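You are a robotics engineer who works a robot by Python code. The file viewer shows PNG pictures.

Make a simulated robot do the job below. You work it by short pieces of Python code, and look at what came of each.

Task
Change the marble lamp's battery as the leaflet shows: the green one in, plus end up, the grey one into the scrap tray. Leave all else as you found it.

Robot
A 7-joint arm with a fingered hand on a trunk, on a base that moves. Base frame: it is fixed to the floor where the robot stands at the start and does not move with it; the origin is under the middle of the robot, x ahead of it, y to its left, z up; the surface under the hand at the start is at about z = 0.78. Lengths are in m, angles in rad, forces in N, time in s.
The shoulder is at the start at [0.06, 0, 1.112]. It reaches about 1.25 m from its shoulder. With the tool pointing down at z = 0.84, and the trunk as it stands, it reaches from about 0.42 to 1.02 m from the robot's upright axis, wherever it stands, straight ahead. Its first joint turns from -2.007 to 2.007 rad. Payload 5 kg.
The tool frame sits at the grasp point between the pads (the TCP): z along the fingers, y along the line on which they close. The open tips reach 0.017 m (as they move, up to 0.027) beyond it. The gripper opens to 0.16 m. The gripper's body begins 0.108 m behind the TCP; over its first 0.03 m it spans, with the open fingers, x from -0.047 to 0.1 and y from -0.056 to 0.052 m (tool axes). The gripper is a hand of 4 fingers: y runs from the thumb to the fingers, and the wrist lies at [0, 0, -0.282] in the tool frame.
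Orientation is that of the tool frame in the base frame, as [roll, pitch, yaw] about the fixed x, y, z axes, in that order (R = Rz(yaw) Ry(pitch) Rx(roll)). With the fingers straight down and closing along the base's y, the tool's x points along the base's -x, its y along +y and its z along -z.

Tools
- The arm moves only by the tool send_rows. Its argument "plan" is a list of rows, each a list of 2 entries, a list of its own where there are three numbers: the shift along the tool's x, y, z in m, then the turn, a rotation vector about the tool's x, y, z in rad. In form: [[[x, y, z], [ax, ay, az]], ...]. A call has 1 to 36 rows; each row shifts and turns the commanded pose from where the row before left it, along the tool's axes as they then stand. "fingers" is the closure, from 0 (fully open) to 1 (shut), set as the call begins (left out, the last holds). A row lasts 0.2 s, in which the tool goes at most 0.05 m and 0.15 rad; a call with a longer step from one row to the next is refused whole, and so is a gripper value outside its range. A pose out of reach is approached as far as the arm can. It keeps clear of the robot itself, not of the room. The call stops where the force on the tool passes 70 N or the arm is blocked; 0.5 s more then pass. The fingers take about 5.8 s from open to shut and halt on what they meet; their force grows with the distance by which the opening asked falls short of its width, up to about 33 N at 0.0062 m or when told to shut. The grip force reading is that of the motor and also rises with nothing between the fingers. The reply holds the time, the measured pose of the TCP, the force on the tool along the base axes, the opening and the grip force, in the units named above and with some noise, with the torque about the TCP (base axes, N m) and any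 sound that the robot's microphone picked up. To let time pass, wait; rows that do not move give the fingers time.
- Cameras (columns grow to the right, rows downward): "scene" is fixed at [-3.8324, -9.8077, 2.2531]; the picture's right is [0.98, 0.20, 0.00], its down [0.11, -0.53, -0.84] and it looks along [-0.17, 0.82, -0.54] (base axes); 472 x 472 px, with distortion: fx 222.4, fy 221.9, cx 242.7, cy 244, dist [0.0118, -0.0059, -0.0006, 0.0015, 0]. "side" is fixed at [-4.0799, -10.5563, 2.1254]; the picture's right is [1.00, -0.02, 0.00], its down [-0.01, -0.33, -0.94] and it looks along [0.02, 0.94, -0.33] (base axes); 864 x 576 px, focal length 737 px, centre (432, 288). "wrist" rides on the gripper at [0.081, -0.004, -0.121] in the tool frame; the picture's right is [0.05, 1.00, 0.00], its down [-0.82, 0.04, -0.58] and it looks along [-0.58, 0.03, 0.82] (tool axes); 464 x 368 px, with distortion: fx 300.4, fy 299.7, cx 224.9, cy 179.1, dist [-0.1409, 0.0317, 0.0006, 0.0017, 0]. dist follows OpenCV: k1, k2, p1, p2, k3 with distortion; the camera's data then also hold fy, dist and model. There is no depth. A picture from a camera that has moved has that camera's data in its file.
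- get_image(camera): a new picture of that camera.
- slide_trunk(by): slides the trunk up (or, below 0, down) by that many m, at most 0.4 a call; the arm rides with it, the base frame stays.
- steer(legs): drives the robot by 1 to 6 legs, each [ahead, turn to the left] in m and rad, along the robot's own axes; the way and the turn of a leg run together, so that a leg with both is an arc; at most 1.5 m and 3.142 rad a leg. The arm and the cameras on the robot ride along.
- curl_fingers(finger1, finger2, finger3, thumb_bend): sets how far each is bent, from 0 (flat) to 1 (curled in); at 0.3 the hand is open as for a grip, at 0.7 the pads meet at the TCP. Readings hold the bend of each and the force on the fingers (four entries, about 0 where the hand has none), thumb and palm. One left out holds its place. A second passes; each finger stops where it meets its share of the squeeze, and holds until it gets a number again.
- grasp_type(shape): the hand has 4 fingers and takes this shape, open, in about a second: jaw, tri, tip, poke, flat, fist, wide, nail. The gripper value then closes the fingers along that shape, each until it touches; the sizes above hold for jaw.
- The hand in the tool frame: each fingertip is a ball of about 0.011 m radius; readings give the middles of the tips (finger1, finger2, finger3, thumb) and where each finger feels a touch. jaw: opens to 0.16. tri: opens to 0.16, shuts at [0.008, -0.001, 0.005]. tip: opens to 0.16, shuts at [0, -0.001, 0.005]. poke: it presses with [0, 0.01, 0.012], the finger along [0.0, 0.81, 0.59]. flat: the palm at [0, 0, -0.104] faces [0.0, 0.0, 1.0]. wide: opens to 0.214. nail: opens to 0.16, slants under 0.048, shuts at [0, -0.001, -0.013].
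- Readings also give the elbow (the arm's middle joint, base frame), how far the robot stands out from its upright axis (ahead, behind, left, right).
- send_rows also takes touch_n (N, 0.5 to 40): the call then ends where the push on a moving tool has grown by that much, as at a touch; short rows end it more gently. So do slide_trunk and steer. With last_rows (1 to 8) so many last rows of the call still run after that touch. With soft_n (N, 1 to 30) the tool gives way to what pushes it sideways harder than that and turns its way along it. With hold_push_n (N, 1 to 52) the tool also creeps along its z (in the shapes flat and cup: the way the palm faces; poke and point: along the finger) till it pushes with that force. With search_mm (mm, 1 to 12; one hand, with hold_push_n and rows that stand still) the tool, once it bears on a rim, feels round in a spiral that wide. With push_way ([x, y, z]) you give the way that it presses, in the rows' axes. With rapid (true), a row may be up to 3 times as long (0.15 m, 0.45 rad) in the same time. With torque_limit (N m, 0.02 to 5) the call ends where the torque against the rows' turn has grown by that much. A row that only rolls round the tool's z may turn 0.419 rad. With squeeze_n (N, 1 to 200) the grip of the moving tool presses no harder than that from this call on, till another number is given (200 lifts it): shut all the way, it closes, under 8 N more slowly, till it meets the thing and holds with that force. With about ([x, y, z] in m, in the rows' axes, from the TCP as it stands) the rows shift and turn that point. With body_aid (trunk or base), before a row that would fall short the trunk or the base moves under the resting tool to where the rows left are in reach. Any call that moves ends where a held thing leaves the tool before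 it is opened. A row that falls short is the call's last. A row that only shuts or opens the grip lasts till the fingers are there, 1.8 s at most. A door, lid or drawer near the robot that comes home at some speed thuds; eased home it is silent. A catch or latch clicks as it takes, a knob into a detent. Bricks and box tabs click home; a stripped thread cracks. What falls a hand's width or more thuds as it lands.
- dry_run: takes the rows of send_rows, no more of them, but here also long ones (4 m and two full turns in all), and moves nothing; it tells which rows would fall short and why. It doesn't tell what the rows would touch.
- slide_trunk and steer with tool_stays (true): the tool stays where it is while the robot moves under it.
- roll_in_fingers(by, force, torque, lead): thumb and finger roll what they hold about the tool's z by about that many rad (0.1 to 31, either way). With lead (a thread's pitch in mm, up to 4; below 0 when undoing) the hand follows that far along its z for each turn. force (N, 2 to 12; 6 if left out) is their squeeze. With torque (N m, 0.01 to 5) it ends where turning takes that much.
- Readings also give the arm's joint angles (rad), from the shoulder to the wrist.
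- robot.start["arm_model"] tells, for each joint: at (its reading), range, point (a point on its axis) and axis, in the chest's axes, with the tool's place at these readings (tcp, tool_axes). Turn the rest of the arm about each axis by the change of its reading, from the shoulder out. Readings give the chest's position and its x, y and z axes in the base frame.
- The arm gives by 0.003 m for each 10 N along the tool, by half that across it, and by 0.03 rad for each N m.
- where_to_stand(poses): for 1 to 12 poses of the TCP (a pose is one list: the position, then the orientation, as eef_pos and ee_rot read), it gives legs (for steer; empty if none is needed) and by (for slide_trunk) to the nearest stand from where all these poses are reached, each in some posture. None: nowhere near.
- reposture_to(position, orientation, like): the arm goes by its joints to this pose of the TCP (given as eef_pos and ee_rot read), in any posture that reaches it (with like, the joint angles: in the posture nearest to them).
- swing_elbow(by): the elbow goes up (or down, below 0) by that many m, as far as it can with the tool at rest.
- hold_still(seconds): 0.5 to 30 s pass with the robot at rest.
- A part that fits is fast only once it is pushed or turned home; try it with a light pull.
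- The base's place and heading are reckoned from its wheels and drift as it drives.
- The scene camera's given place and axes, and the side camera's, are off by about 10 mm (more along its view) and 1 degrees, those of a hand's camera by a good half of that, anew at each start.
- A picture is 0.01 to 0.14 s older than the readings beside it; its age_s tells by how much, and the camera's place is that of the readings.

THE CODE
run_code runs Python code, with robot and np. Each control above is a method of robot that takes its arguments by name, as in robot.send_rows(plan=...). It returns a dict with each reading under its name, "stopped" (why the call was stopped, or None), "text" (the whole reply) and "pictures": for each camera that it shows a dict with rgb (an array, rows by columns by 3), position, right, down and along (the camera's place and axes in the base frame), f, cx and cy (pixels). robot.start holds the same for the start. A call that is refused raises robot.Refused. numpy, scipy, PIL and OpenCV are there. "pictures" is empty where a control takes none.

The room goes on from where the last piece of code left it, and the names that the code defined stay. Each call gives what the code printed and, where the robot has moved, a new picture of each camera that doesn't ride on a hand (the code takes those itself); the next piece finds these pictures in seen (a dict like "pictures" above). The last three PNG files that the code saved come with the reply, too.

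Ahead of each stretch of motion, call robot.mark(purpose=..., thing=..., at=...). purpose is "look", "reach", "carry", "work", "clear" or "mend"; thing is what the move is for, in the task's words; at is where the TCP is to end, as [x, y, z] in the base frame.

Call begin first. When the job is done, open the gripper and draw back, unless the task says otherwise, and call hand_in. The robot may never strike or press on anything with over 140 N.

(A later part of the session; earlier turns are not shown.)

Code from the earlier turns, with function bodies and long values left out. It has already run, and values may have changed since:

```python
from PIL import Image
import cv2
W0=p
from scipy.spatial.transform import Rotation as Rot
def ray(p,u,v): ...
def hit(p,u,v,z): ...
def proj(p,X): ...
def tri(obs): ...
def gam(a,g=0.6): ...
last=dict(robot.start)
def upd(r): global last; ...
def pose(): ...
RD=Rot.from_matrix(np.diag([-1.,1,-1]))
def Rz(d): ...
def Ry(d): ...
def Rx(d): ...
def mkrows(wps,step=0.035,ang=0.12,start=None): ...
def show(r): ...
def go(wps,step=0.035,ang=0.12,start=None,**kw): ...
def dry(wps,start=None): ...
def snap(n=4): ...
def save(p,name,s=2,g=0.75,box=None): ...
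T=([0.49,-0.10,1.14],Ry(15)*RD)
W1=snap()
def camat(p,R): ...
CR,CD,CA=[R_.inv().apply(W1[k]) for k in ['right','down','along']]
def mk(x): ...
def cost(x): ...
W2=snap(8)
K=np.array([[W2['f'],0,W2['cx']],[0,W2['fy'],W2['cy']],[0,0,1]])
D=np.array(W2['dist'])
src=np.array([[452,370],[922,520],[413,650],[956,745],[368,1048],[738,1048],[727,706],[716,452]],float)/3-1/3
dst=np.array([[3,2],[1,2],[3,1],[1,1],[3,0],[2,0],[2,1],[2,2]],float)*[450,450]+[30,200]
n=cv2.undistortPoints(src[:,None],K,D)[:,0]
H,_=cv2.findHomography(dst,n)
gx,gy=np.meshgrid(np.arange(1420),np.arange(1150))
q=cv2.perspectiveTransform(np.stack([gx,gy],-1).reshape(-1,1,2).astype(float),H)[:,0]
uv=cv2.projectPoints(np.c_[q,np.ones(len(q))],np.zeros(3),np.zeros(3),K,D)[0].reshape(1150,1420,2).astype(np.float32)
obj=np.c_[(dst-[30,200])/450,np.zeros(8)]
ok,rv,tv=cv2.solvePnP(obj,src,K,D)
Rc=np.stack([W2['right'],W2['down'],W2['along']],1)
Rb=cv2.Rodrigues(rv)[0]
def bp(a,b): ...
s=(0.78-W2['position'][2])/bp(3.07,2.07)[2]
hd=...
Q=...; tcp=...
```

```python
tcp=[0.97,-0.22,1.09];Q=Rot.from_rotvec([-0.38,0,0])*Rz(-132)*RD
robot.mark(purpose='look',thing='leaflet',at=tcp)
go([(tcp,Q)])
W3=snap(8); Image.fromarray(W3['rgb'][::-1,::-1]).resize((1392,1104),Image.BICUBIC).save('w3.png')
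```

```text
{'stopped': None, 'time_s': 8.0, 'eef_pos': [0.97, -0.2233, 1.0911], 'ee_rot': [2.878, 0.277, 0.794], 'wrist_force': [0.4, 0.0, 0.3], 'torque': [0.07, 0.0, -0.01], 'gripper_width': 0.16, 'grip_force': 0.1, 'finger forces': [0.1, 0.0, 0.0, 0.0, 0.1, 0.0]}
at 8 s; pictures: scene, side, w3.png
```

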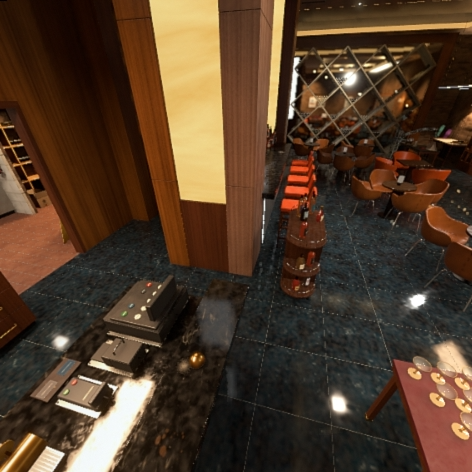

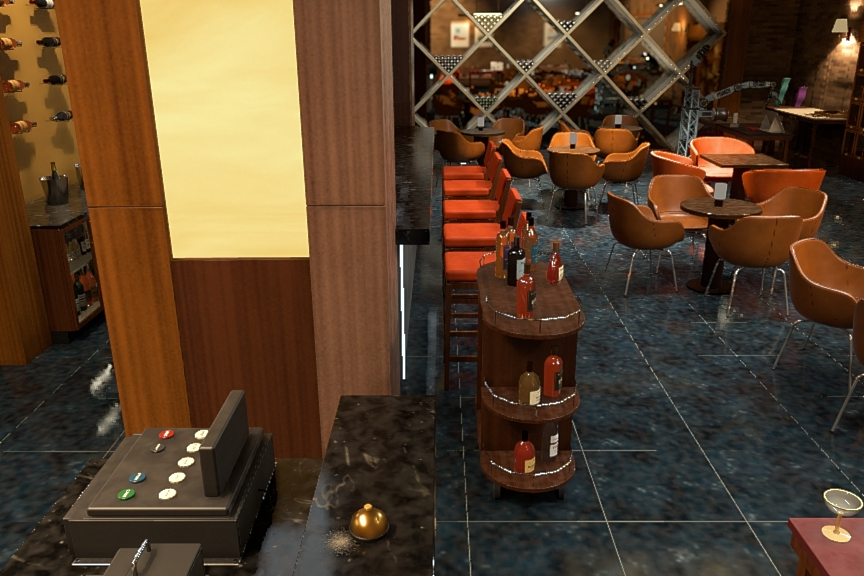

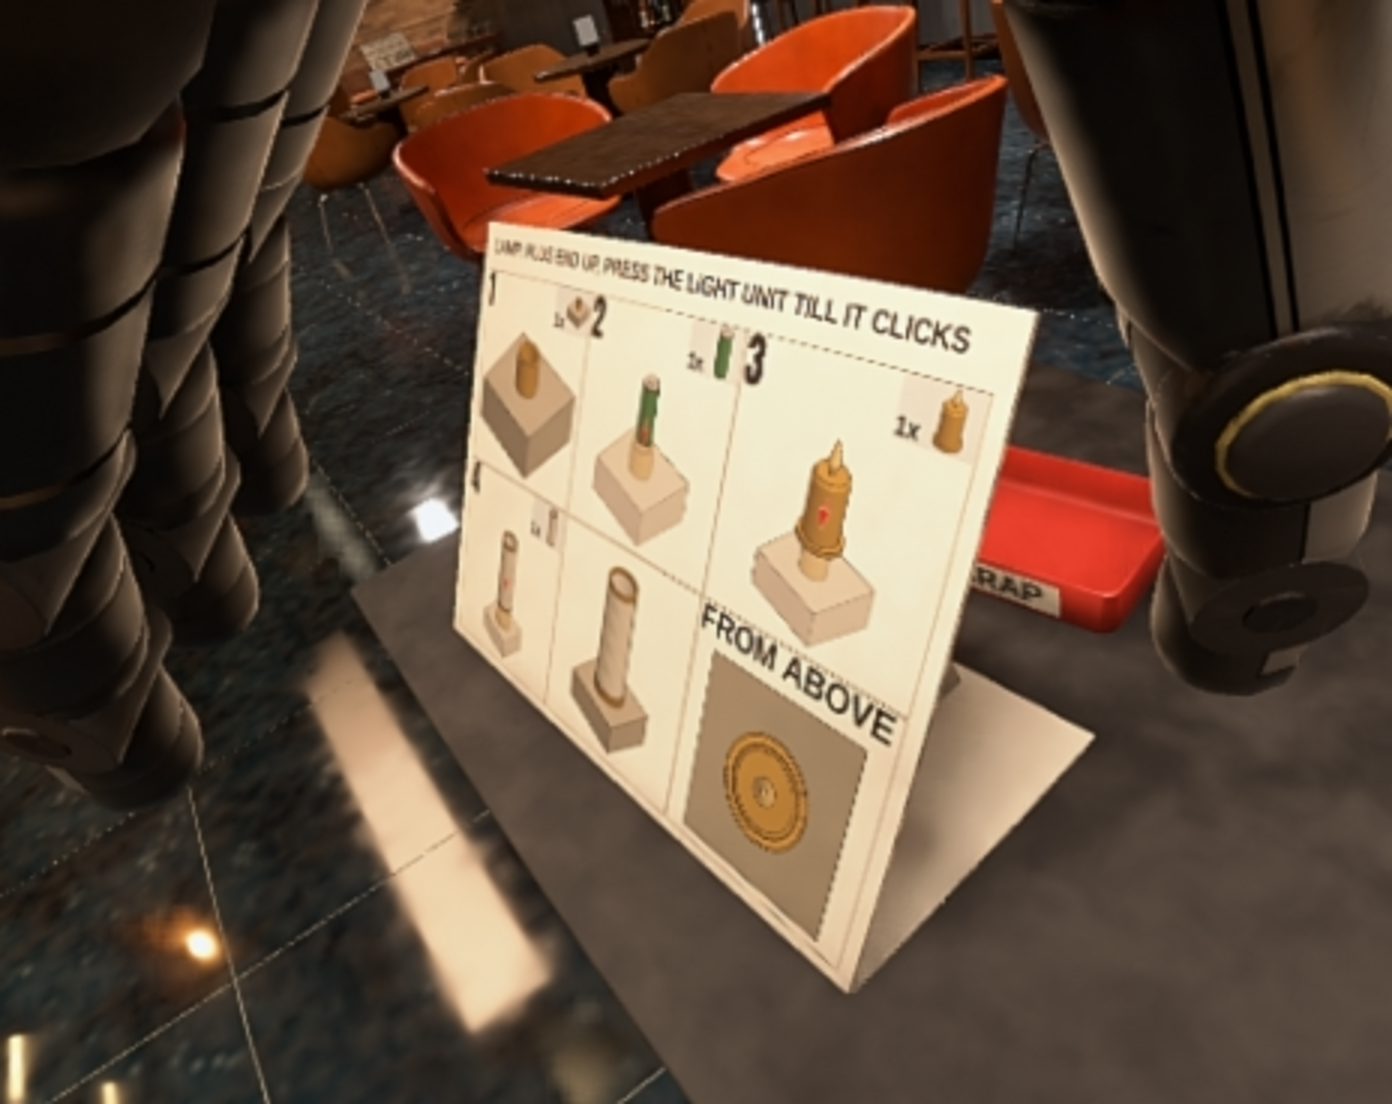

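```python
A=([0.66,0.02,1.07],Rz(-100)*RD)
c=camat(*A); print(proj(c,[[0.535,-0.045,0.96],[0.4646,-0.071,0.82],[0.5077,0.0267,0.82],[0.5621,-0.114,0.82],[0.605,-0.016,0.78]]))
A=([0.63,0.0,1.07],Rz(-95)*RD)
c=camat(*A); print(proj(c,[[0.535,-0.045,0.96],[0.4646,-0.071,0.82],[0.5077,0.0267,0.82],[0.5621,-0.114,0.82],[0.605,-0.016,0.78]]))
A=([0.61,-0.02,1.07],Rz(-100)*RD)
c=camat(*A); print(proj(c,[[0.535,-0.045,0.96],[0.4646,-0.071,0.82],[0.5077,0.0267,0.82],[0.5621,-0.114,0.82],[0.605,-0.016,0.78]]))
robot.mark(purpose='reach',thing='lamp shade',at=[0.537,-0.044,0.935])
go([A],step=0.04)
W4=snap(8); save(W4,'w4.png',s=3,g=1)
```

```text
[[103.5093 176.8585]
 [ 96.2951 140.6577]
 [102.2283  68.0377]
 [168.7615 158.5299]
 [188.0358  80.2471]]
[[119.9794 148.0285]
 [104.1651 116.0698]
 [120.163   38.4685]
 [178.6781 141.0122]
 [206.1444  61.4327]]
[[141.5204 133.301 ]
 [120.6337 109.8191]
 [131.9462  27.7606]
 [197.9167 129.7797]
 [220.2561  45.8841]]
{'stopped': None, 'time_s': 10.9, 'eef_pos': [0.6061, -0.0176, 1.0682], 'ee_rot': [-3.141, 0.002, 1.398], 'wrist_force': [-0.4, 0.2, -0.2], 'torque': [-0.01, 0.0, 0.03], 'gripper_width': 0.16, 'grip_force': 0.1, 'finger forces': [0.0, 0.1, 0.0, 0.0, 0.0, 0.1]}
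at 11 s; pictures: scene, side, w4.png
```

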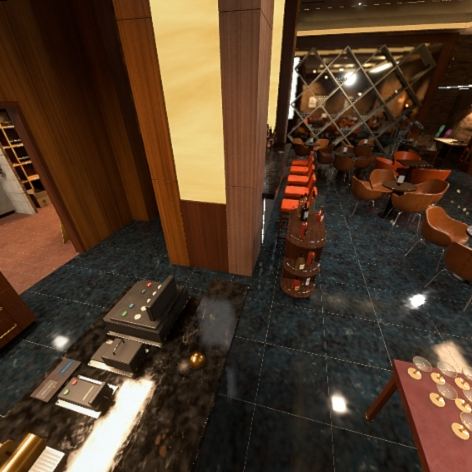

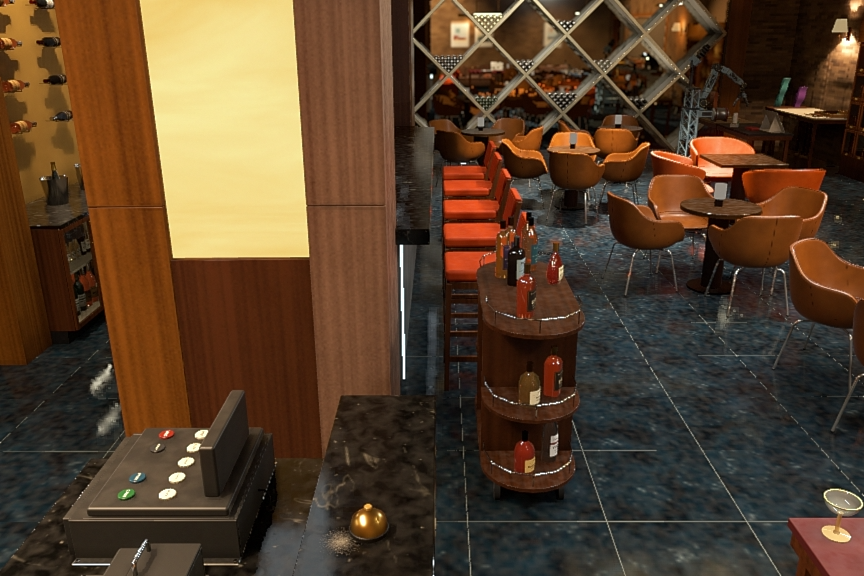

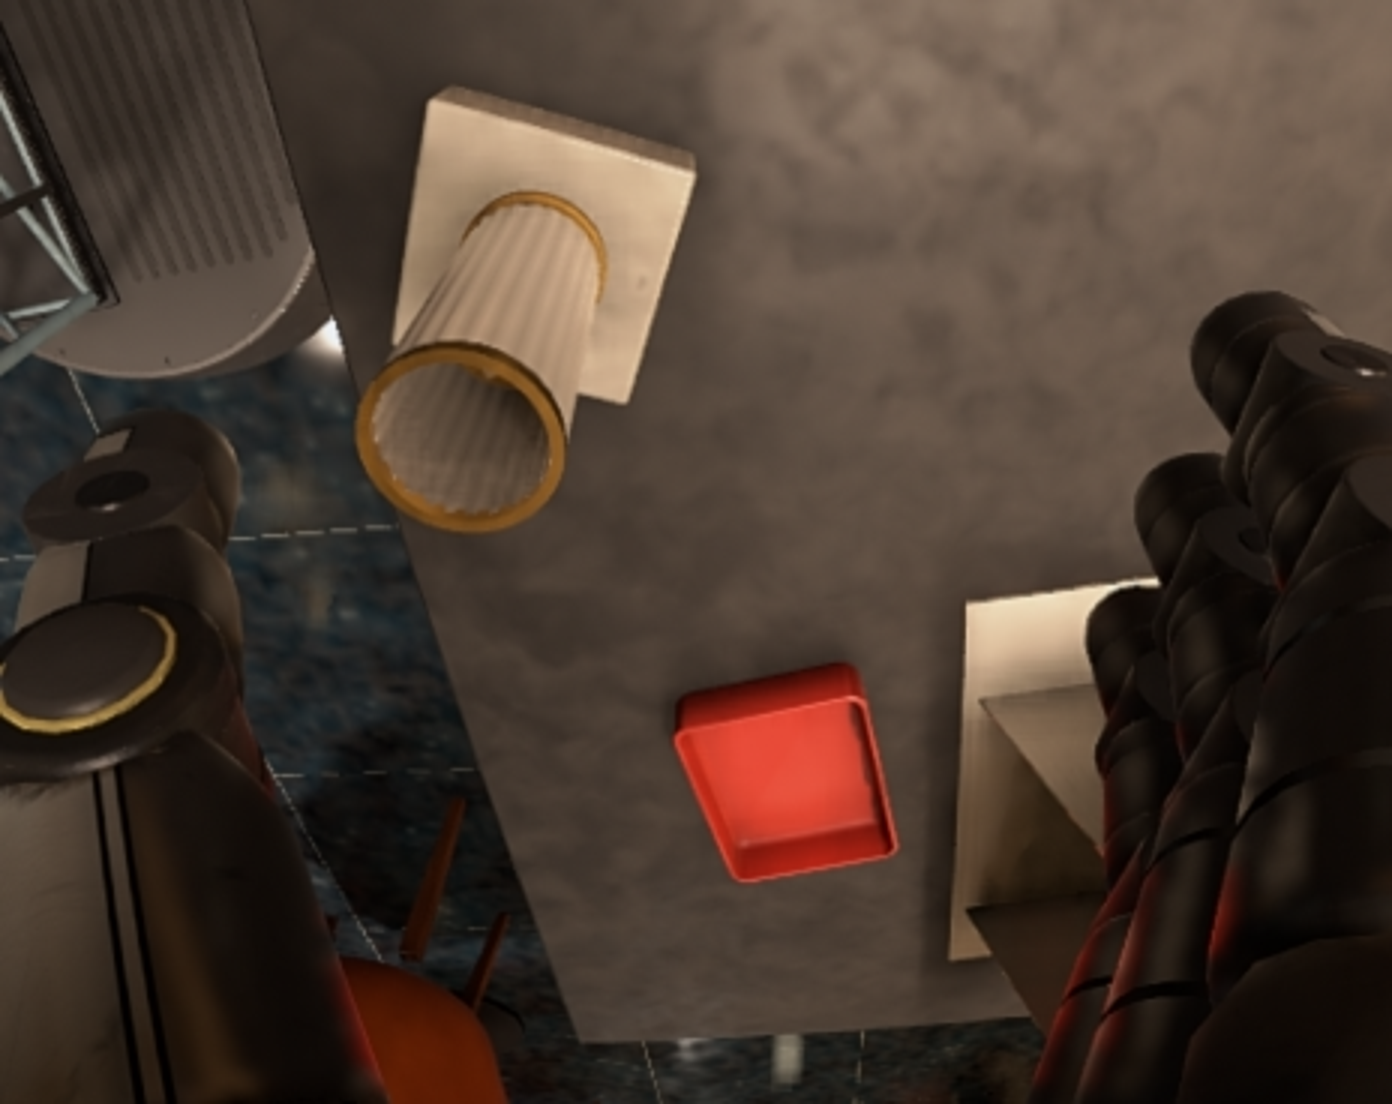

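```python
r=robot.get_image(camera='wrist'); print(r.keys())
for i in range(3):
    q=robot.get_image(camera='wrist')['pictures']['wrist']; print(q['position'],q['along'])
print(last['text'])
p_,R_=pose(); print(R_.inv().apply(W4['position']-p_),[R_.inv().apply(W4[k]) for k in ['right','down','along']],CR,CD,CA)
def P(u,v,s): return ((u+0.5)/s-0.5,(v+0.5)/s-0.5)
def P3(u,v): return P(1391-u,1103-v,3)
obs={
'e1':[(W0,*P(317,207,2)),(W1,*P(243,458,2)),(W2,*P(326,679,3)),(W3,*P3(1095,738)),(W4,*P(966,602,3))],
'e2':[(W0,*P(343,435,2)),(W1,*P(266,606,2)),(W2,*P(434,351,3)),(W3,*P3(851,994))],
'e3':[(W2,*P(1083,561,3)),(W3,*P3(454,628))],
'rib':[(W0,*P(190,225,2)),(W4,*P(980,700,3)),(W3,*P3(961,680))],
'b2':[(W1,*P(612,235,2)),(W4,*P(428,100,3))],
'b3':[(W1,*P(426,295,2)),(W4,*P(627,404,3))],
'top':[(W1,*P(551,327,2)),(W4,*P(461,440,3))],
}
for k,o in obs.items(): print(k,tri(o))
```

```text
dict_keys(['stopped', 'text', 'taken', 'pictures'])
[0.6154 0.0619 1.1897] [-0.0705 -0.5743 -0.8156]
[0.6154 0.0619 1.1897] [-0.0705 -0.5743 -0.8156]
[0.6154 0.0619 1.1897] [-0.0705 -0.5743 -0.8156]
time_s: 10.9
eef_pos: [0.6061, -0.0176, 1.0682]
ee_rot: [-3.141, 0.002, 1.398]
wrist_force: [-0.4, 0.2, -0.2]
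torque: [-0.01, 0.0, 0.03]
gripper_width: 0.16
grip_force: 0.1
shape: jaw
bend: [0.3, 0.3, 0.3, 0.3]
finger forces: [0.0, 0.1, 0.0, 0.0, 0.0, 0.1]
fingertips: [[0.0304, 0.0898, 0.0059], [-0.0007, 0.0901, 0.0058], [-0.0304, 0.0899, 0.0057], [0.0003, -0.0923, 0.0043]]
joint angles: [0.079, 0.218, 0.052, 1.993, -0.014, 0.93, 0.155]
elbow: [0.2105, -0.0094, 1.5915]
joints allow a turn about the tool's z of: [2.967, -3.316]
trunk travel left (down, up): [-0.467, 0.523]
robot x, y, heading: [-0.0013, -0.0018, -0.0]
stands out: [0.713, 0.31, 0.35, 0.35]
chest position: [0.0002, 0.0009, 1.1136]
chest axes: [[1.0, 0.0, 0.0], [0.0, 1.0, 0.0], [0.0, 0.0, 1.0]]
[ 0.0797 -0.0046 -0.1217] [array([ 0.05  ,  0.9988, -0.0013]), array([-0.8158,  0.0399, -0.577 ]), array([-0.5762,  0.0298,  0.8167])] [ 0.0523  0.9987 -0.0012] [-0.8149  0.042  -0.578 ] [-0.5772  0.0313  0.8161]
e1 (array([ 0.7427, -0.2954,  0.781 ]), [0.0028063887253493734, 0.009177079560023796, 0.009700172236984878, 0.004136083009534911, 0.0035102345479773663])
e2 (array([ 0.9322, -0.2888,  0.7791]), [0.0032458287414350844, 0.008494400810647477, 0.006912797552819918, 0.0037826674975376165])
e3 (array([ 0.9447, -0.7691,  0.7438]), [0.0015834407222530265, 0.001583440722252849])
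rib (array([ 0.7578, -0.3775,  0.7842]), [0.002941017038061325, 0.002714062392281822, 0.0038985814277662056])
b2 (array([0.5104, 0.0233, 0.8191]), [0.004283376059614718, 0.004283376059614779])
b3 (array([ 0.5665, -0.1177,  0.8186]), [0.005410302651789387, 0.005410302651789449])
top (array([ 0.5391, -0.0472,  0.9734]), [0.004031044403136095, 0.004031044403136138])
at 11 s; pictures: none, as the robot has not moved
```

```python
from scipy.optimize import least_squares
def corr(p,h):
    Rc=np.stack([p['right'],p['down'],p['along']],1); U,_,Vt=np.linalg.svd(Rc); Rc=U@Vt
    R2=Rc@Rot.from_rotvec(h[3:6]).as_matrix()
    return dict(p,position=np.array(p['position'])+Rc@h[:3],right=R2[:,0],down=R2[:,1],along=R2[:,2])
obs['tile1']=[(W2,*P(1230,100,3))]
del obs['tile1']
obs['e4']=[(W4,*P(949,961,3))]; del obs['e4']
def BA(obs,extra=None,sig=0.7):
    ks=list(obs); X0=np.concatenate([tri(obs[k])[0] for k in ks])
    def f(x):
        h=x[:6]; X=dict(zip(ks,x[6:].reshape(-1,3))); r=[h[:3]/0.006,h[3:]/0.011]
        for k in ks:
            for p,u,v in obs[k]: r.append((proj(corr(p,h),X[k])[0]-[u,v])/sig)
        if extra: r.append(extra(X))
        return np.concatenate(r)
    s=least_squares(f,np.r_[np.zeros(6),X0],loss='soft_l1',x_scale=0.01)
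    cov=np.linalg.inv(s.jac.T@s.jac)
    print('h',s.x[:6],'sd',np.sqrt(np.diag(cov))[:6]); print(np.round(s.fun[6:]*sig,1))
    X=dict(zip(ks,s.x[6:].reshape(-1,3)))
    for i,k in enumerate(ks): print(k,X[k],np.sqrt(np.diag(cov))[6+3*i:9+3*i])
    return s.x[:6],X
h,X=BA(obs,lambda X:np.array([(X['e1'][2]-X['e2'][2])/0.002,(X['e3'][2]-X['e2'][2])/0.002,(X['b2'][2]-X['b3'][2])/0.001]))
```

```text
h [-0.0032 -0.0077  0.0004 -0.0168 -0.006   0.0107] sd [0.0014 0.0033 0.0026 0.0051 0.0031 0.0028]
[ 0.1 -0.5 -1.   0.  -0.6 -0.8  0.2  0.6  0.6 -0.1  0.9 -0.7  0.   0.3
  0.   0.9  1.6 -0.2 -0.6  0.2  1.6  0.1 -0.   0.1 -0.1 -0.6  0.1  0.4
 -0.2  0.1 -0.1 -0.1 -0.6  0.8 -0.7 -0.4  0.  -0.   0.   0.   0.1 -0.2
 -0. ]
e1 [ 0.7398 -0.2962  0.781 ] [0.0008 0.001  0.005 ]
e2 [ 0.9315 -0.2913  0.7807] [0.0011 0.0011 0.0049]
e3 [ 0.9454 -0.7193  0.7802] [0.0021 0.0049 0.0053]
rib [ 0.7524 -0.3786  0.7841] [0.0009 0.0014 0.0048]
b2 [0.5103 0.0219 0.8157] [0.0014 0.001  0.0066]
b3 [ 0.5645 -0.1208  0.8157] [0.0015 0.0014 0.0066]
top [ 0.5367 -0.0485  0.9666] [0.0011 0.0007 0.0054]
at 11 s; pictures: none, as the robot has not moved
```

```python
samples=[]
def rawcam():
    p=robot.get_image(camera='wrist')['pictures']['wrist']; return p
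def camR(p): return Rot.from_matrix(np.stack([p['right'],p['down'],p['along']],1))
for p,(a,b) in [(W0,(robot.start['eef_pos'],robot.start['ee_rot'])),(W1,([0.4903,-0.1006,1.1389],[-3.138,-0.255,3.137])),(W2,([1.0106,-0.2951,1.047],[2.883,-0.045,0.451])),(W3,([0.97,-0.2233,1.0911],[2.878,0.277,0.794])),(W4,(last['eef_pos'],last['ee_rot']))]:
    R=Rot.from_euler('xyz',b); samples.append((R.inv().apply(p['position']-np.array(a)),R.inv()*camR(p))); print(samples[-1][0],samples[-1][1].as_rotvec())
MT=np.mean([s[0] for s in samples],0); MR=Rot.concatenate([s[1] for s in samples]).mean()
def tool_of(p):
    R=camR(p)*MR.inv(); return p['position']-R.apply(MT),R
def cpose(): return tool_of(rawcam())
p_,R_=cpose(); print(p_,R_.as_euler('xyz'))
RW=Rz(20)*RD
go([([0.537,-0.049,1.025],RW)],ang=0.145,start=cpose())
W5=snap(8); save(W5,'w5.png',s=3,g=1); p_,R_=cpose(); print(p_,(R_*RW.inv()).as_rotvec())
```

```text
[ 0.0814 -0.0041 -0.1212] [-0.4897 -0.4688  1.4677]
[ 0.0814 -0.006  -0.121 ] [-0.4927 -0.4657  1.4665]
[ 0.0809 -0.002  -0.1224] [-0.4925 -0.4648  1.4676]
[ 0.0822 -0.0045 -0.1206] [-0.4893 -0.4648  1.4658]
[ 0.0797 -0.0046 -0.1217] [-0.4913 -0.4655  1.4691]
[ 0.6055 -0.0189  1.0685] [3.1413 0.0017 1.3965]
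{'stopped': None, 'time_s': 14.3, 'eef_pos': [0.5391, -0.0466, 1.0256], 'ee_rot': [3.138, 0.003, -2.789], 'wrist_force': [-1.3, 0.3, -0.6], 'torque': [-0.03, -0.02, 0.02], 'gripper_width': 0.16, 'grip_force': 0.1, 'finger forces': [0.1, 0.1, 0.1, 0.0, 0.0, 0.0]}
[ 0.5412 -0.0473  1.0262] [ 0.0041 -0.0026  0.0053]
at 14 s; pictures: scene, side, w5.png
```

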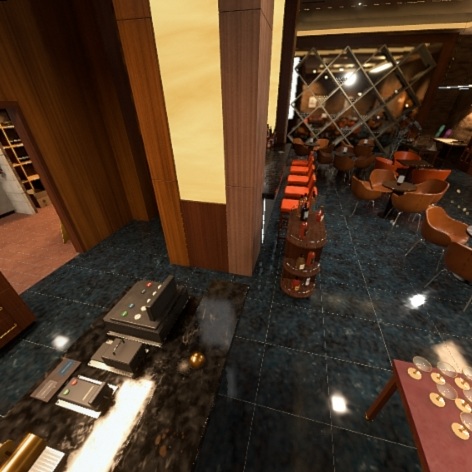

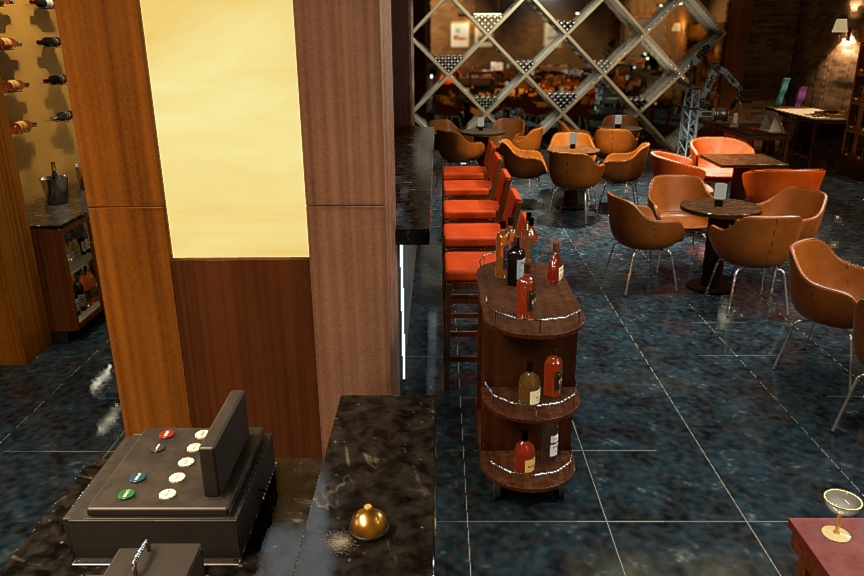

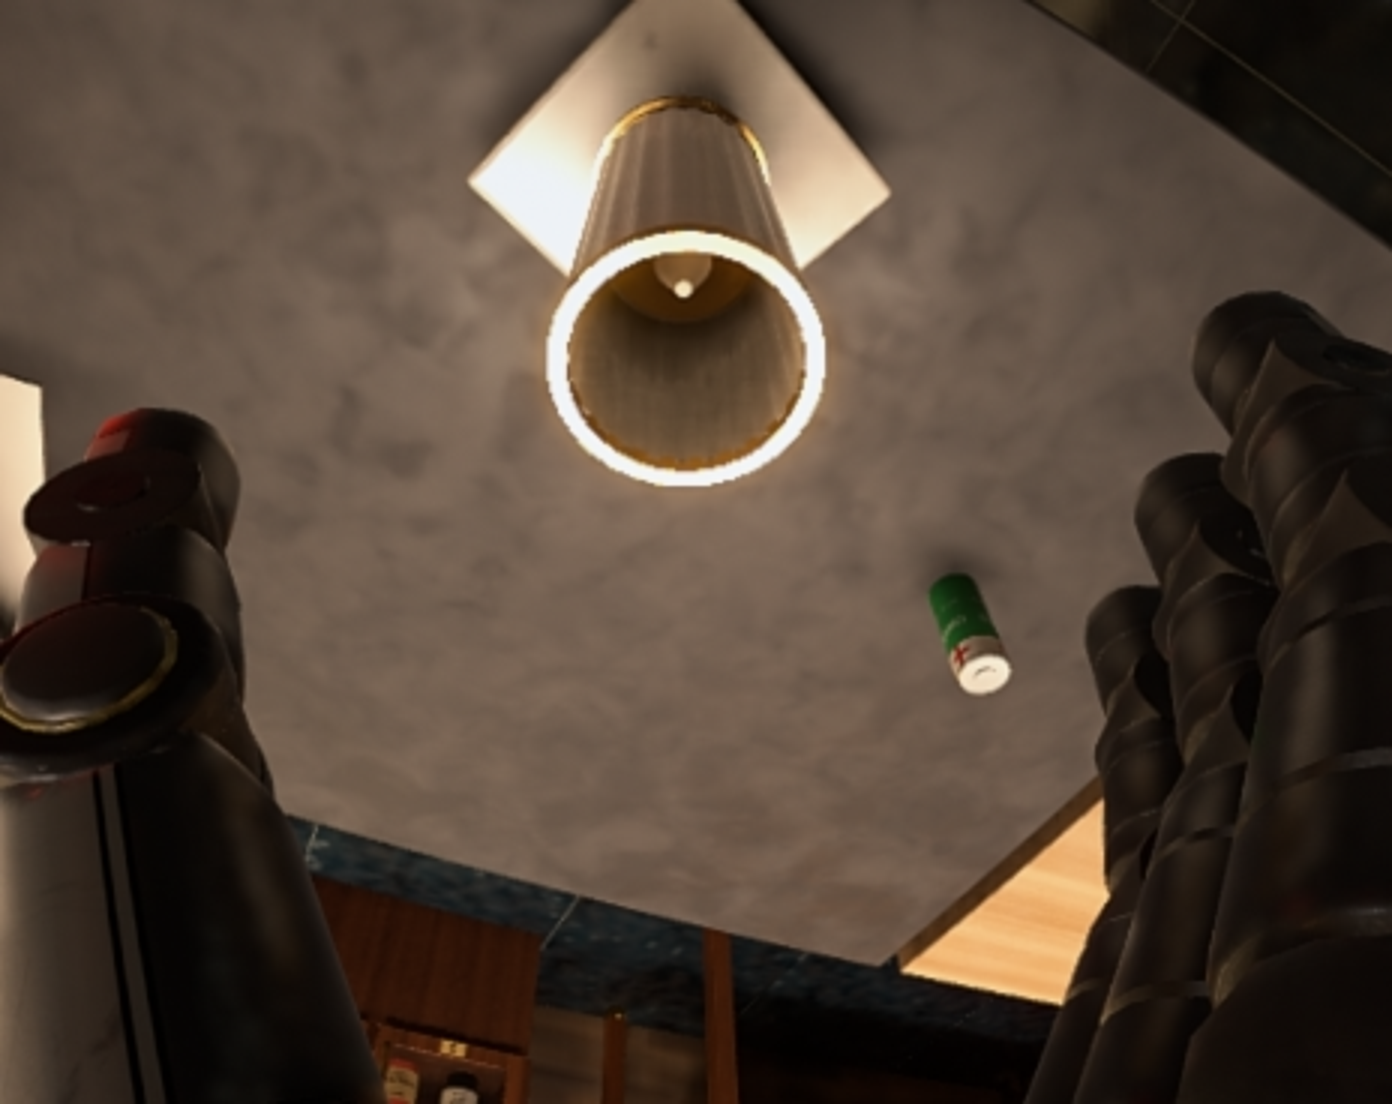

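```python
def E(p,e): return np.array(p),Rot.from_euler('xyz',e)
def chain(c,s,t):
    return c[0]+c[1].apply(s[1].inv().apply(np.array(t[0])-s[0])), c[1]*s[1].inv()*t[1]
c=tool_of(W0); c=(c[0],RD)
for s,t,W in [(E(robot.start['eef_pos'],robot.start['ee_rot']),T,W1),(E([0.4903,-0.1006,1.1389],[-3.138,-0.255,3.137]),([1.01,-0.30,1.05],Rot.from_rotvec([-0.22,-0.16,0])*Rz(-155)*RD),W2),(E([1.0106,-0.2951,1.047],[2.883,-0.045,0.451]),([0.97,-0.22,1.09],Rot.from_rotvec([-0.38,0,0])*Rz(-132)*RD),W3),(E([0.97,-0.2233,1.0911],[2.878,0.277,0.794]),A,W4),(tool_of(W4),([0.537,-0.049,1.025],RW),W5)]:
    c=chain(c,s,t); m=tool_of(W); print(c[0],m[0]-c[0],(m[1]*c[1].inv()).as_rotvec())
obs['e1'].append((W5,*P(41,385,3))); obs['b2'].append((W5,*P(892,193,3))); obs['b3'].append((W5,*P(468,182,3))); obs['top'].append((W5,*P(686,365,3)))
obs['tip']=[(W1,*P(200*8+550,75*8+617,8)),(W5,*P(683,289,3))]
ex=lambda X:np.array([(X['e1'][2]-X['e2'][2])/0.002,(X['e3'][2]-X['e2'][2])/0.002,(X['b2'][2]-X['b3'][2])/0.001])
h,X=BA(obs,ex)
print(hit(corr(W5,h),*P(952,590,3),0.78))
save(W5,'w5.png',s=12,g=0.8,box=(295,180,355,240))
```

```text
[ 0.4901 -0.0999  1.1398] [-0.     -0.0023 -0.0011] [ 0.0002 -0.0087 -0.0024]
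[ 1.0097 -0.2976  1.0467] [0.0016 0.0004 0.0019] [0.0026 0.0012 0.0052]
[ 0.9694 -0.2221  1.0893] [ 0.0013 -0.0005  0.0006] [ 0.0061 -0.0013  0.0005]
[ 0.6091 -0.0193  1.0679] [-0.0036  0.0004  0.0006] [ 0.0024 -0.0015 -0.0008]
[ 0.5406 -0.0495  1.0246] [0.0007 0.0022 0.0015] [ 0.0065 -0.0041  0.0044]
h [-0.0011 -0.0051 -0.0015 -0.0143 -0.0096  0.0105] sd [0.0009 0.0027 0.0018 0.0044 0.0022 0.0027]
[ 0.2 -0.7 -0.6 -0.3 -0.8 -1.1  0.3  0.7  0.5 -0.3 -0.4  0.3  0.8 -0.7
  0.2  0.3 -0.   0.4  1.6  0.  -0.7  0.1  1.7  0.2  0.1 -0.   0.1 -0.6
  0.3  0.6 -0.2  0.5 -0.1 -0.   0.2 -0.2 -0.3  1.3 -0.6 -0.6 -0.1 -0.1
 -0.9  0.5 -0.1 -0.1  0.3 -0.  -0.1 -0.   0.   0.   0.1 -0.2 -0. ]
e1 [ 0.7398 -0.2956  0.7831] [0.0009 0.0008 0.0032]
e2 [ 0.9318 -0.2911  0.7828] [0.0009 0.001  0.0033]
e3 [ 0.9452 -0.7178  0.7823] [0.002  0.0046 0.0039]
rib [ 0.7524 -0.3781  0.7865] [0.0009 0.0012 0.0036]
b2 [0.5113 0.0218 0.8196] [0.0007 0.0008 0.0042]
b3 [ 0.5654 -0.1199  0.8197] [0.0008 0.0008 0.0042]
top [ 0.5379 -0.0487  0.9699] [0.0006 0.0005 0.0038]
tip [ 0.5347 -0.0506  0.9346] [0.0067 0.0032 0.0192]
[0.6857 0.1692 0.78  ]
at 14 s; pictures: w5.png
```

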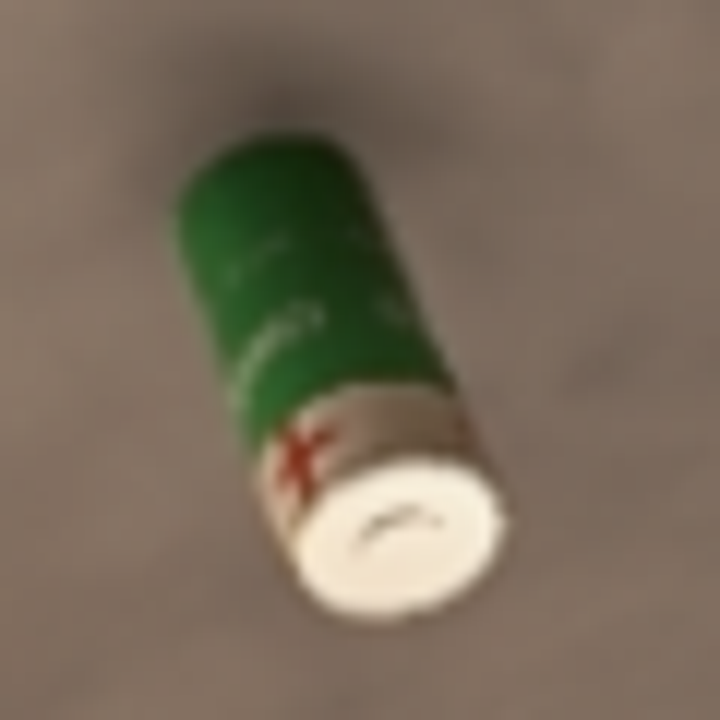

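```python
cmd=c
def adv(c,rows):
    p,R=c
    for d,a in rows: p=p+R.apply(d); R=R*Rot.from_rotvec(a)
    return p,R
def smooth(wps,v=0.035,w=0.13,blend=0.03,acc=0.010,start=None):
    p0,R0=start or cmd
    pts=[p0]+[np.array(x[0],float) for x in wps]; R1=wps[-1][1]
    path=[pts[0]]
    for i in range(1,len(pts)-1):
        a,b,c_=pts[i-1],pts[i],pts[i+1]; la,lc=np.linalg.norm(a-b),np.linalg.norm(c_-b)
        s=b+(a-b)/la*min(blend,la/2); e=b+(c_-b)/lc*min(blend,lc/2)
        path+=[(1-t)**2*s+2*t*(1-t)*b+t*t*e for t in np.linspace(0,1,9)]
    path.append(pts[-1]); path=np.array(path)
    L=np.r_[0,np.cumsum(np.linalg.norm(np.diff(path,axis=0),axis=1))]; rv=(R0.inv()*R1).as_rotvec()
    if np.linalg.norm(rv)>1e-6: v=min(v,w*L[-1]/np.linalg.norm(rv))
    n=1
    while True:
        k=np.arange(n); sp=np.minimum(v,np.minimum(acc*(k+1),acc*0.8*(n-k-0.5)))
        if sp.sum()>=L[-1]: break
        n+=1
    fr=np.cumsum(sp)/sp.sum(); rows=[]; p,R=p0,R0
    for f in fr:
        q=np.array([np.interp(f*L[-1],L,path[:,j]) for j in range(3)]); Q=R0*Rot.from_rotvec(rv*f)
        rows.append([R.inv().apply(q-p).tolist(),(R.inv()*Q).as_rotvec().tolist()]); p,R=q,Q
    return rows
Z=[[0,0,0],[0,0,0]]
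def send(rows,**kw):
    global cmd
    r=upd(robot.send_rows(plan=rows,**kw)); cmd=adv(cmd,rows); m=cpose()
    if r['stopped'] or 'hold_push_n' in kw or 'soft_n' in kw: cmd=m
    show(r); print('  cmd',cmd[0],'meas',m[0],'rot err',(m[1]*RW.inv()).as_rotvec(),{k:v for k,v in r.items() if 'sound' in k or 'touch' in k})
    return r
LX=np.array([0.538,-0.0488])
r=send(smooth([([*LX,0.995],RW),([*LX,0.94],RW)],v=0.012,blend=0.01)+[Z],fingers=0.48)
print(r['fingertips'])
W6=snap(); save(W6,'w6.png',s=3,g=0.8)
```

```text
{'stopped': None, 'time_s': 16.5, 'eef_pos': [0.5369, -0.0461, 0.9409], 'ee_rot': [3.138, 0.004, -2.791], 'wrist_force': [1.0, -0.2, -0.8], 'torque': [-0.04, 0.01, 0.04], 'gripper_width': 0.0763, 'grip_force': 0.1, 'finger forces': [0.0, 0.0, 0.0, 0.1, 0.0, 0.0]}
  cmd [ 0.538  -0.0488  0.94  ] meas [ 0.5364 -0.0485  0.943 ] rot err [ 0.0054 -0.0009  0.0007] {}
[[0.0305, 0.0483, 0.0063], [0.0001, 0.048, 0.0058], [-0.0299, 0.049, 0.0059], [-0.0002, -0.0514, 0.0047]]
at 17 s; pictures: scene, side, w6.png
```

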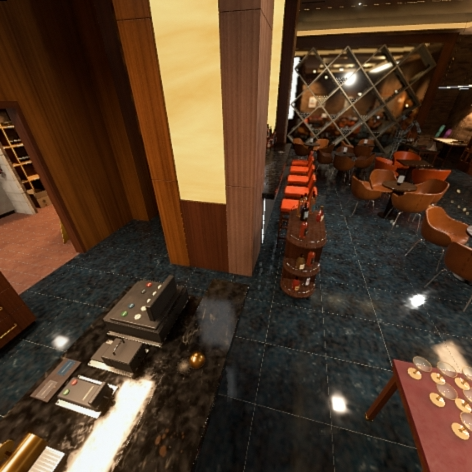

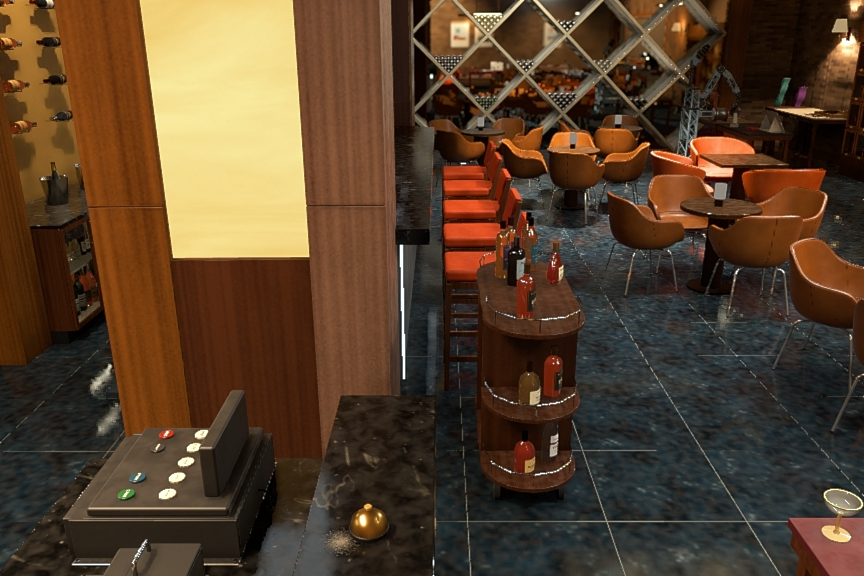

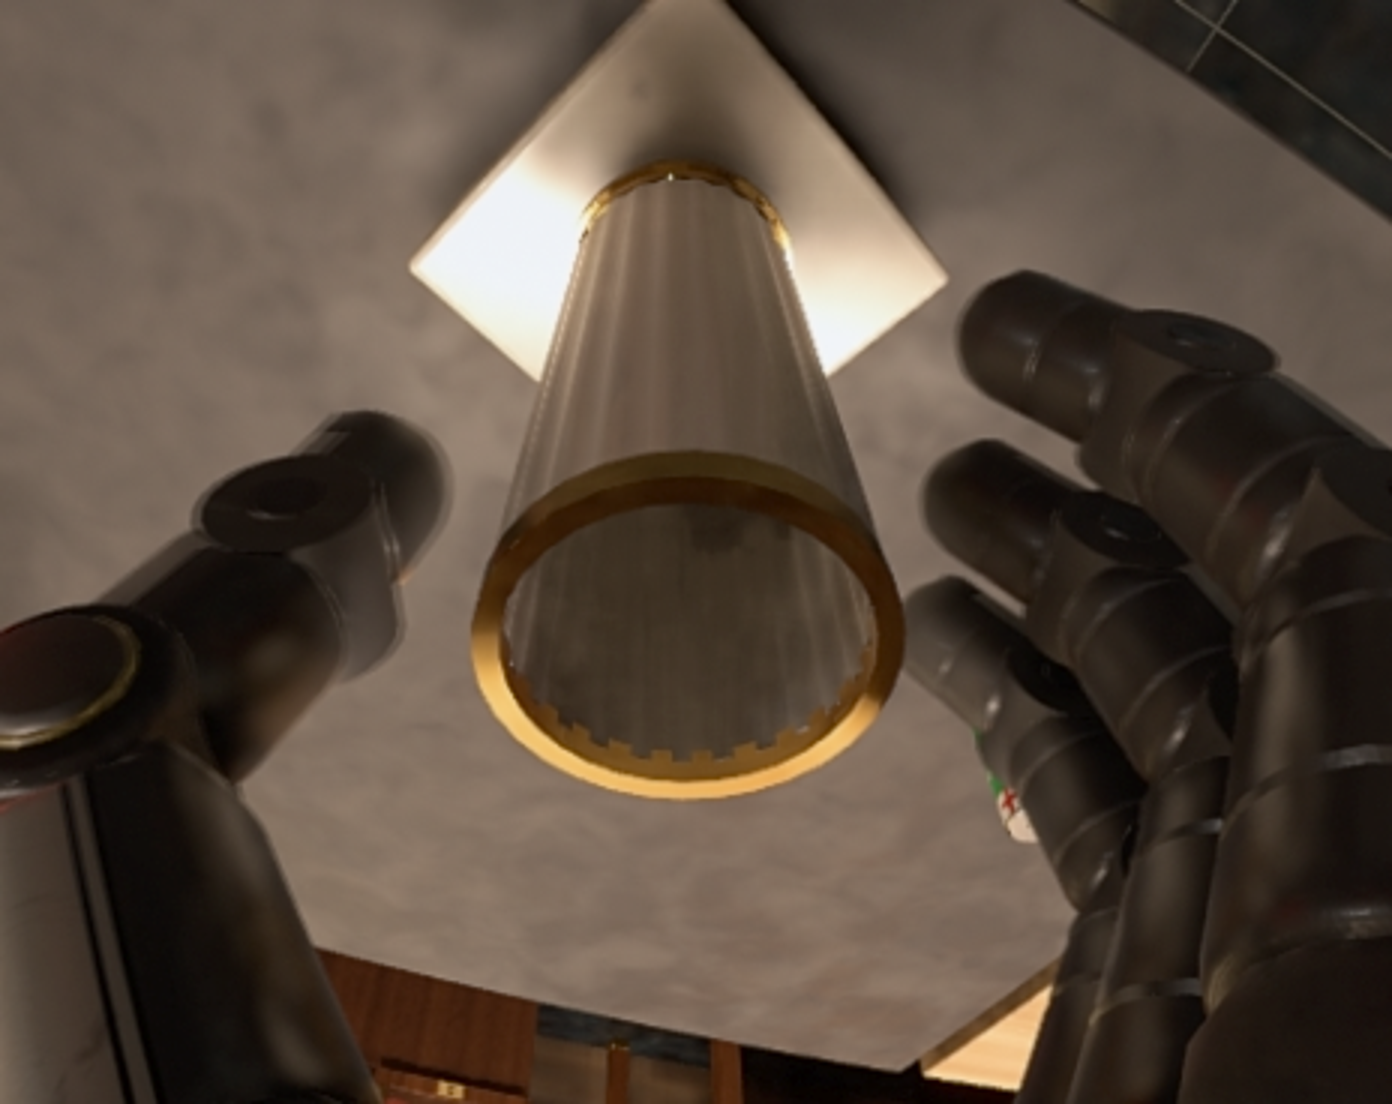

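```python
def snap(n=10,keep=3):
    ps=sorted([rawcam() for i in range(n)],key=lambda q:q['age_s'])[:keep]
    p=dict(ps[0]); p['rgb']=np.mean([q['rgb'].astype(float) for q in ps],0).round().astype(np.uint8)
    p['cmd']=cmd; p['read']=pose(); p['tips']=np.array(last['fingertips']); return p
W6=snap()
def toolcam(h):
    M=MR.as_matrix(); return corr(dict(W6,position=MT,right=M[:,0],down=M[:,1],along=M[:,2]),h)
def circ(c,r,n=60,R=None):
    t=np.linspace(0,2*np.pi,n); q=np.c_[r*np.cos(t),r*np.sin(t),0*t]
    return np.array(c)+(R.apply(q) if R is not None else q)
def ball(p,c,r):
    d=np.array(c)-p['position']; R=Rot.align_vectors([d],[[0,0,1]])[0]; return proj(p,circ(c,r,R=R))
def over(p,curves,name,s=3,g=0.7,box=(0,0,464,368)):
    a=gam(p['rgb'],g)[box[1]:box[3],box[0]:box[2]]; a=cv2.resize(a,None,fx=s,fy=s,interpolation=cv2.INTER_CUBIC)
    for cu in curves:
        for u,v in cu: cv2.circle(a,(int(round((u-box[0]+.5)*s-.5)),int(round((v-box[1]+.5)*s-.5))),1,(0,255,255),-1)
    Image.fromarray(a).save(name)
tc=toolcam(h)
over(W6,[ball(tc,t,0.011) for t in W6['tips']]+[proj(corr(W6,h),circ([*LX,0.97],0.029)),proj(corr(W6,h),[X['b2'],X['b3']])],'w6.png')
rim=[P(u,v,3) for u,v in [(472,640),(905,630),(680,799),(690,476),(520,742),(850,742),(590,785),(770,787)]]
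def fitcirc(p,pts,z):
    Q=np.array([hit(p,u,v,z)[:2] for u,v in pts]); s=least_squares(lambda x:np.linalg.norm(Q-x[:2],axis=1)-x[2],[*Q.mean(0),0.02]); return s.x,np.abs(s.fun).max()
for z in [-0.032,-0.029,-0.026]: print(z,fitcirc(tc,rim,z))
rim5=[P(u,v,3) for u,v in [(548,360),(824,360),(686,232),(686,485)]]
rim4=[P(u,v,3) for u,v in [(357,430),(566,448),(455,348),(472,533)]]
for z in [0.973,0.97,0.967,0.964]: print(z,fitcirc(corr(W6,h),rim,z),fitcirc(corr(W5,h),rim5,z),fitcirc(corr(W4,h),rim4,z))
```

```text
-0.032 (array([ 0.0016, -0.001 ,  0.0293]), np.float64(0.0005056692704650811))
-0.029 (array([-0.0013, -0.0009,  0.0303]), np.float64(0.0005229740230766611))
-0.026 (array([-0.0042, -0.0007,  0.0313]), np.float64(0.000540278837673859))
0.973 (array([ 0.5371, -0.0493,  0.03  ]), np.float64(0.00048738902309710536)) (array([ 0.5374, -0.0492,  0.029 ]), np.float64(0.00012045394305830112)) (array([ 0.5385, -0.0492,  0.0295]), np.float64(0.00024348490620602556))
0.97 (array([ 0.5398, -0.0482,  0.031 ]), np.float64(0.0005037490489929082)) (array([ 0.5387, -0.0486,  0.0295]), np.float64(0.0001225491454233639)) (array([ 0.5375, -0.0508,  0.0299]), np.float64(0.0002468825994328752))
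0.967 (array([ 0.5424, -0.047 ,  0.032 ]), np.float64(0.0005201090748893217)) (array([ 0.5401, -0.048 ,  0.03  ]), np.float64(0.00012464434776875144)) (array([ 0.5364, -0.0524,  0.0303]), np.float64(0.00025028029272278554))
0.964 (array([ 0.5451, -0.0458,  0.033 ]), np.float64(0.0005364691008645089)) (array([ 0.5414, -0.0474,  0.0305]), np.float64(0.00012673955015318067)) (array([ 0.5353, -0.054 ,  0.0308]), np.float64(0.00025367798599589333))
at 17 s; pictures: w6.png
```

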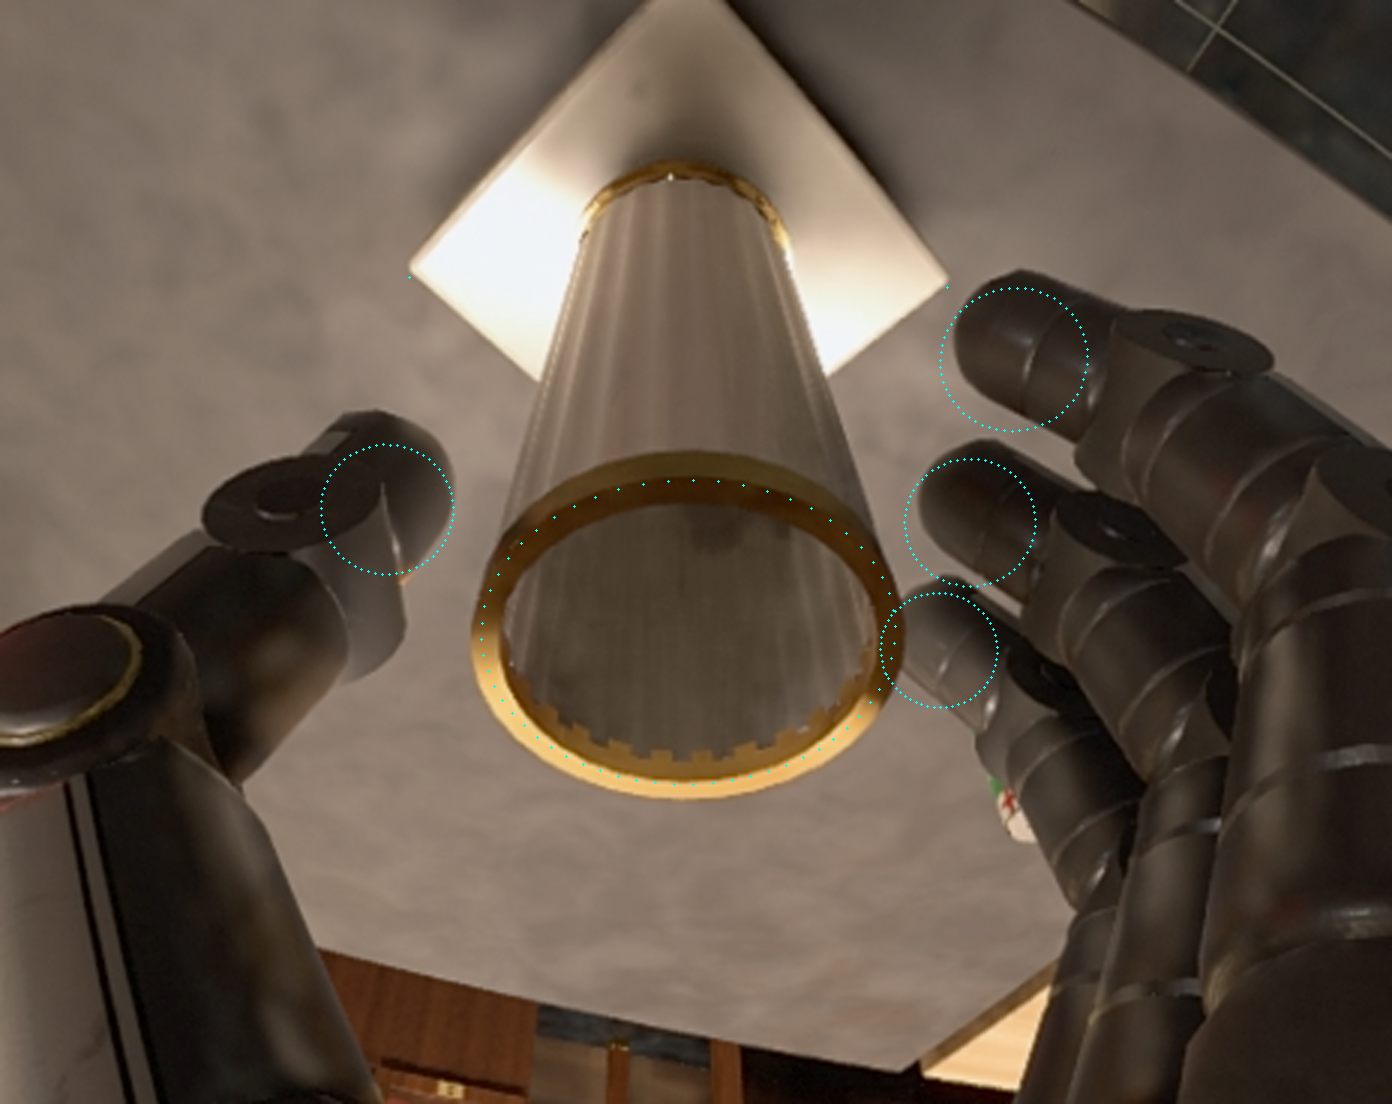

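```python
r=send([Z],fingers=1.0,squeeze_n=10)
print(r['text'])
W7=snap(); save(W7,'w7.png',s=3,g=0.7)
```

```text
{'stopped': None, 'time_s': 20.4, 'eef_pos': [0.5367, -0.0461, 0.9407], 'ee_rot': [3.138, 0.002, -2.793], 'wrist_force': [-1.4, 1.0, 0.3], 'torque': [-0.04, 0.04, 0.03], 'gripper_width': 0.0404, 'grip_force': 9.8, 'finger forces': [5.5, 2.3, 3.0, 0.0, 9.1, 0.0]}
  cmd [ 0.538  -0.0488  0.94  ] meas [ 0.5362 -0.0484  0.9429] rot err [ 0.0057 -0.0006  0.0004] {'touch': [[0.0227, 0.0093, 0.0073], [0.0005, 0.0251, 0.0054], [-0.0227, 0.0159, 0.0057], [0.0001, -0.031, 0.0036]]}
time_s: 20.4
eef_pos: [0.5367, -0.0461, 0.9407]
ee_rot: [3.138, 0.002, -2.793]
wrist_force: [-1.4, 1.0, 0.3]
mean force: [-0.25, 0.12, 0.18]
torque: [-0.04, 0.04, 0.03]
gripper_width: 0.0404
grip_force: 9.8
shape: jaw
bend: [0.68, 0.58, 0.65, 0.56]
finger forces: [5.5, 2.3, 3.0, 0.0, 9.1, 0.0]
fingertips: [[0.0304, 0.0141, 0.0071], [0.0007, 0.0345, 0.0068], [-0.03, 0.021, 0.0063], [0.0005, -0.0414, 0.0042]]
touch: [[0.0227, 0.0093, 0.0073], [0.0005, 0.0251, 0.0054], [-0.0227, 0.0159, 0.0057], [0.0001, -0.031, 0.0036]]
joint angles: [0.339, 0.297, 0.267, 2.255, -0.127, 0.602, -1.897]
elbow: [0.2388, -0.0507, 1.58]
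joints allow a turn about the tool's z of: [6.109, -2.094]
trunk travel left (down, up): [-0.467, 0.523]
robot x, y, heading: [-0.0013, -0.0018, -0.0]
stands out: [0.592, 0.31, 0.35, 0.35]
chest position: [0.001, 0.0007, 1.1125]
chest axes: [[1.0, 0.0, 0.0], [0.0, 1.0, -0.0001], [0.0, 0.0001, 1.0]]
at 20 s; pictures: scene, side, w7.png
```

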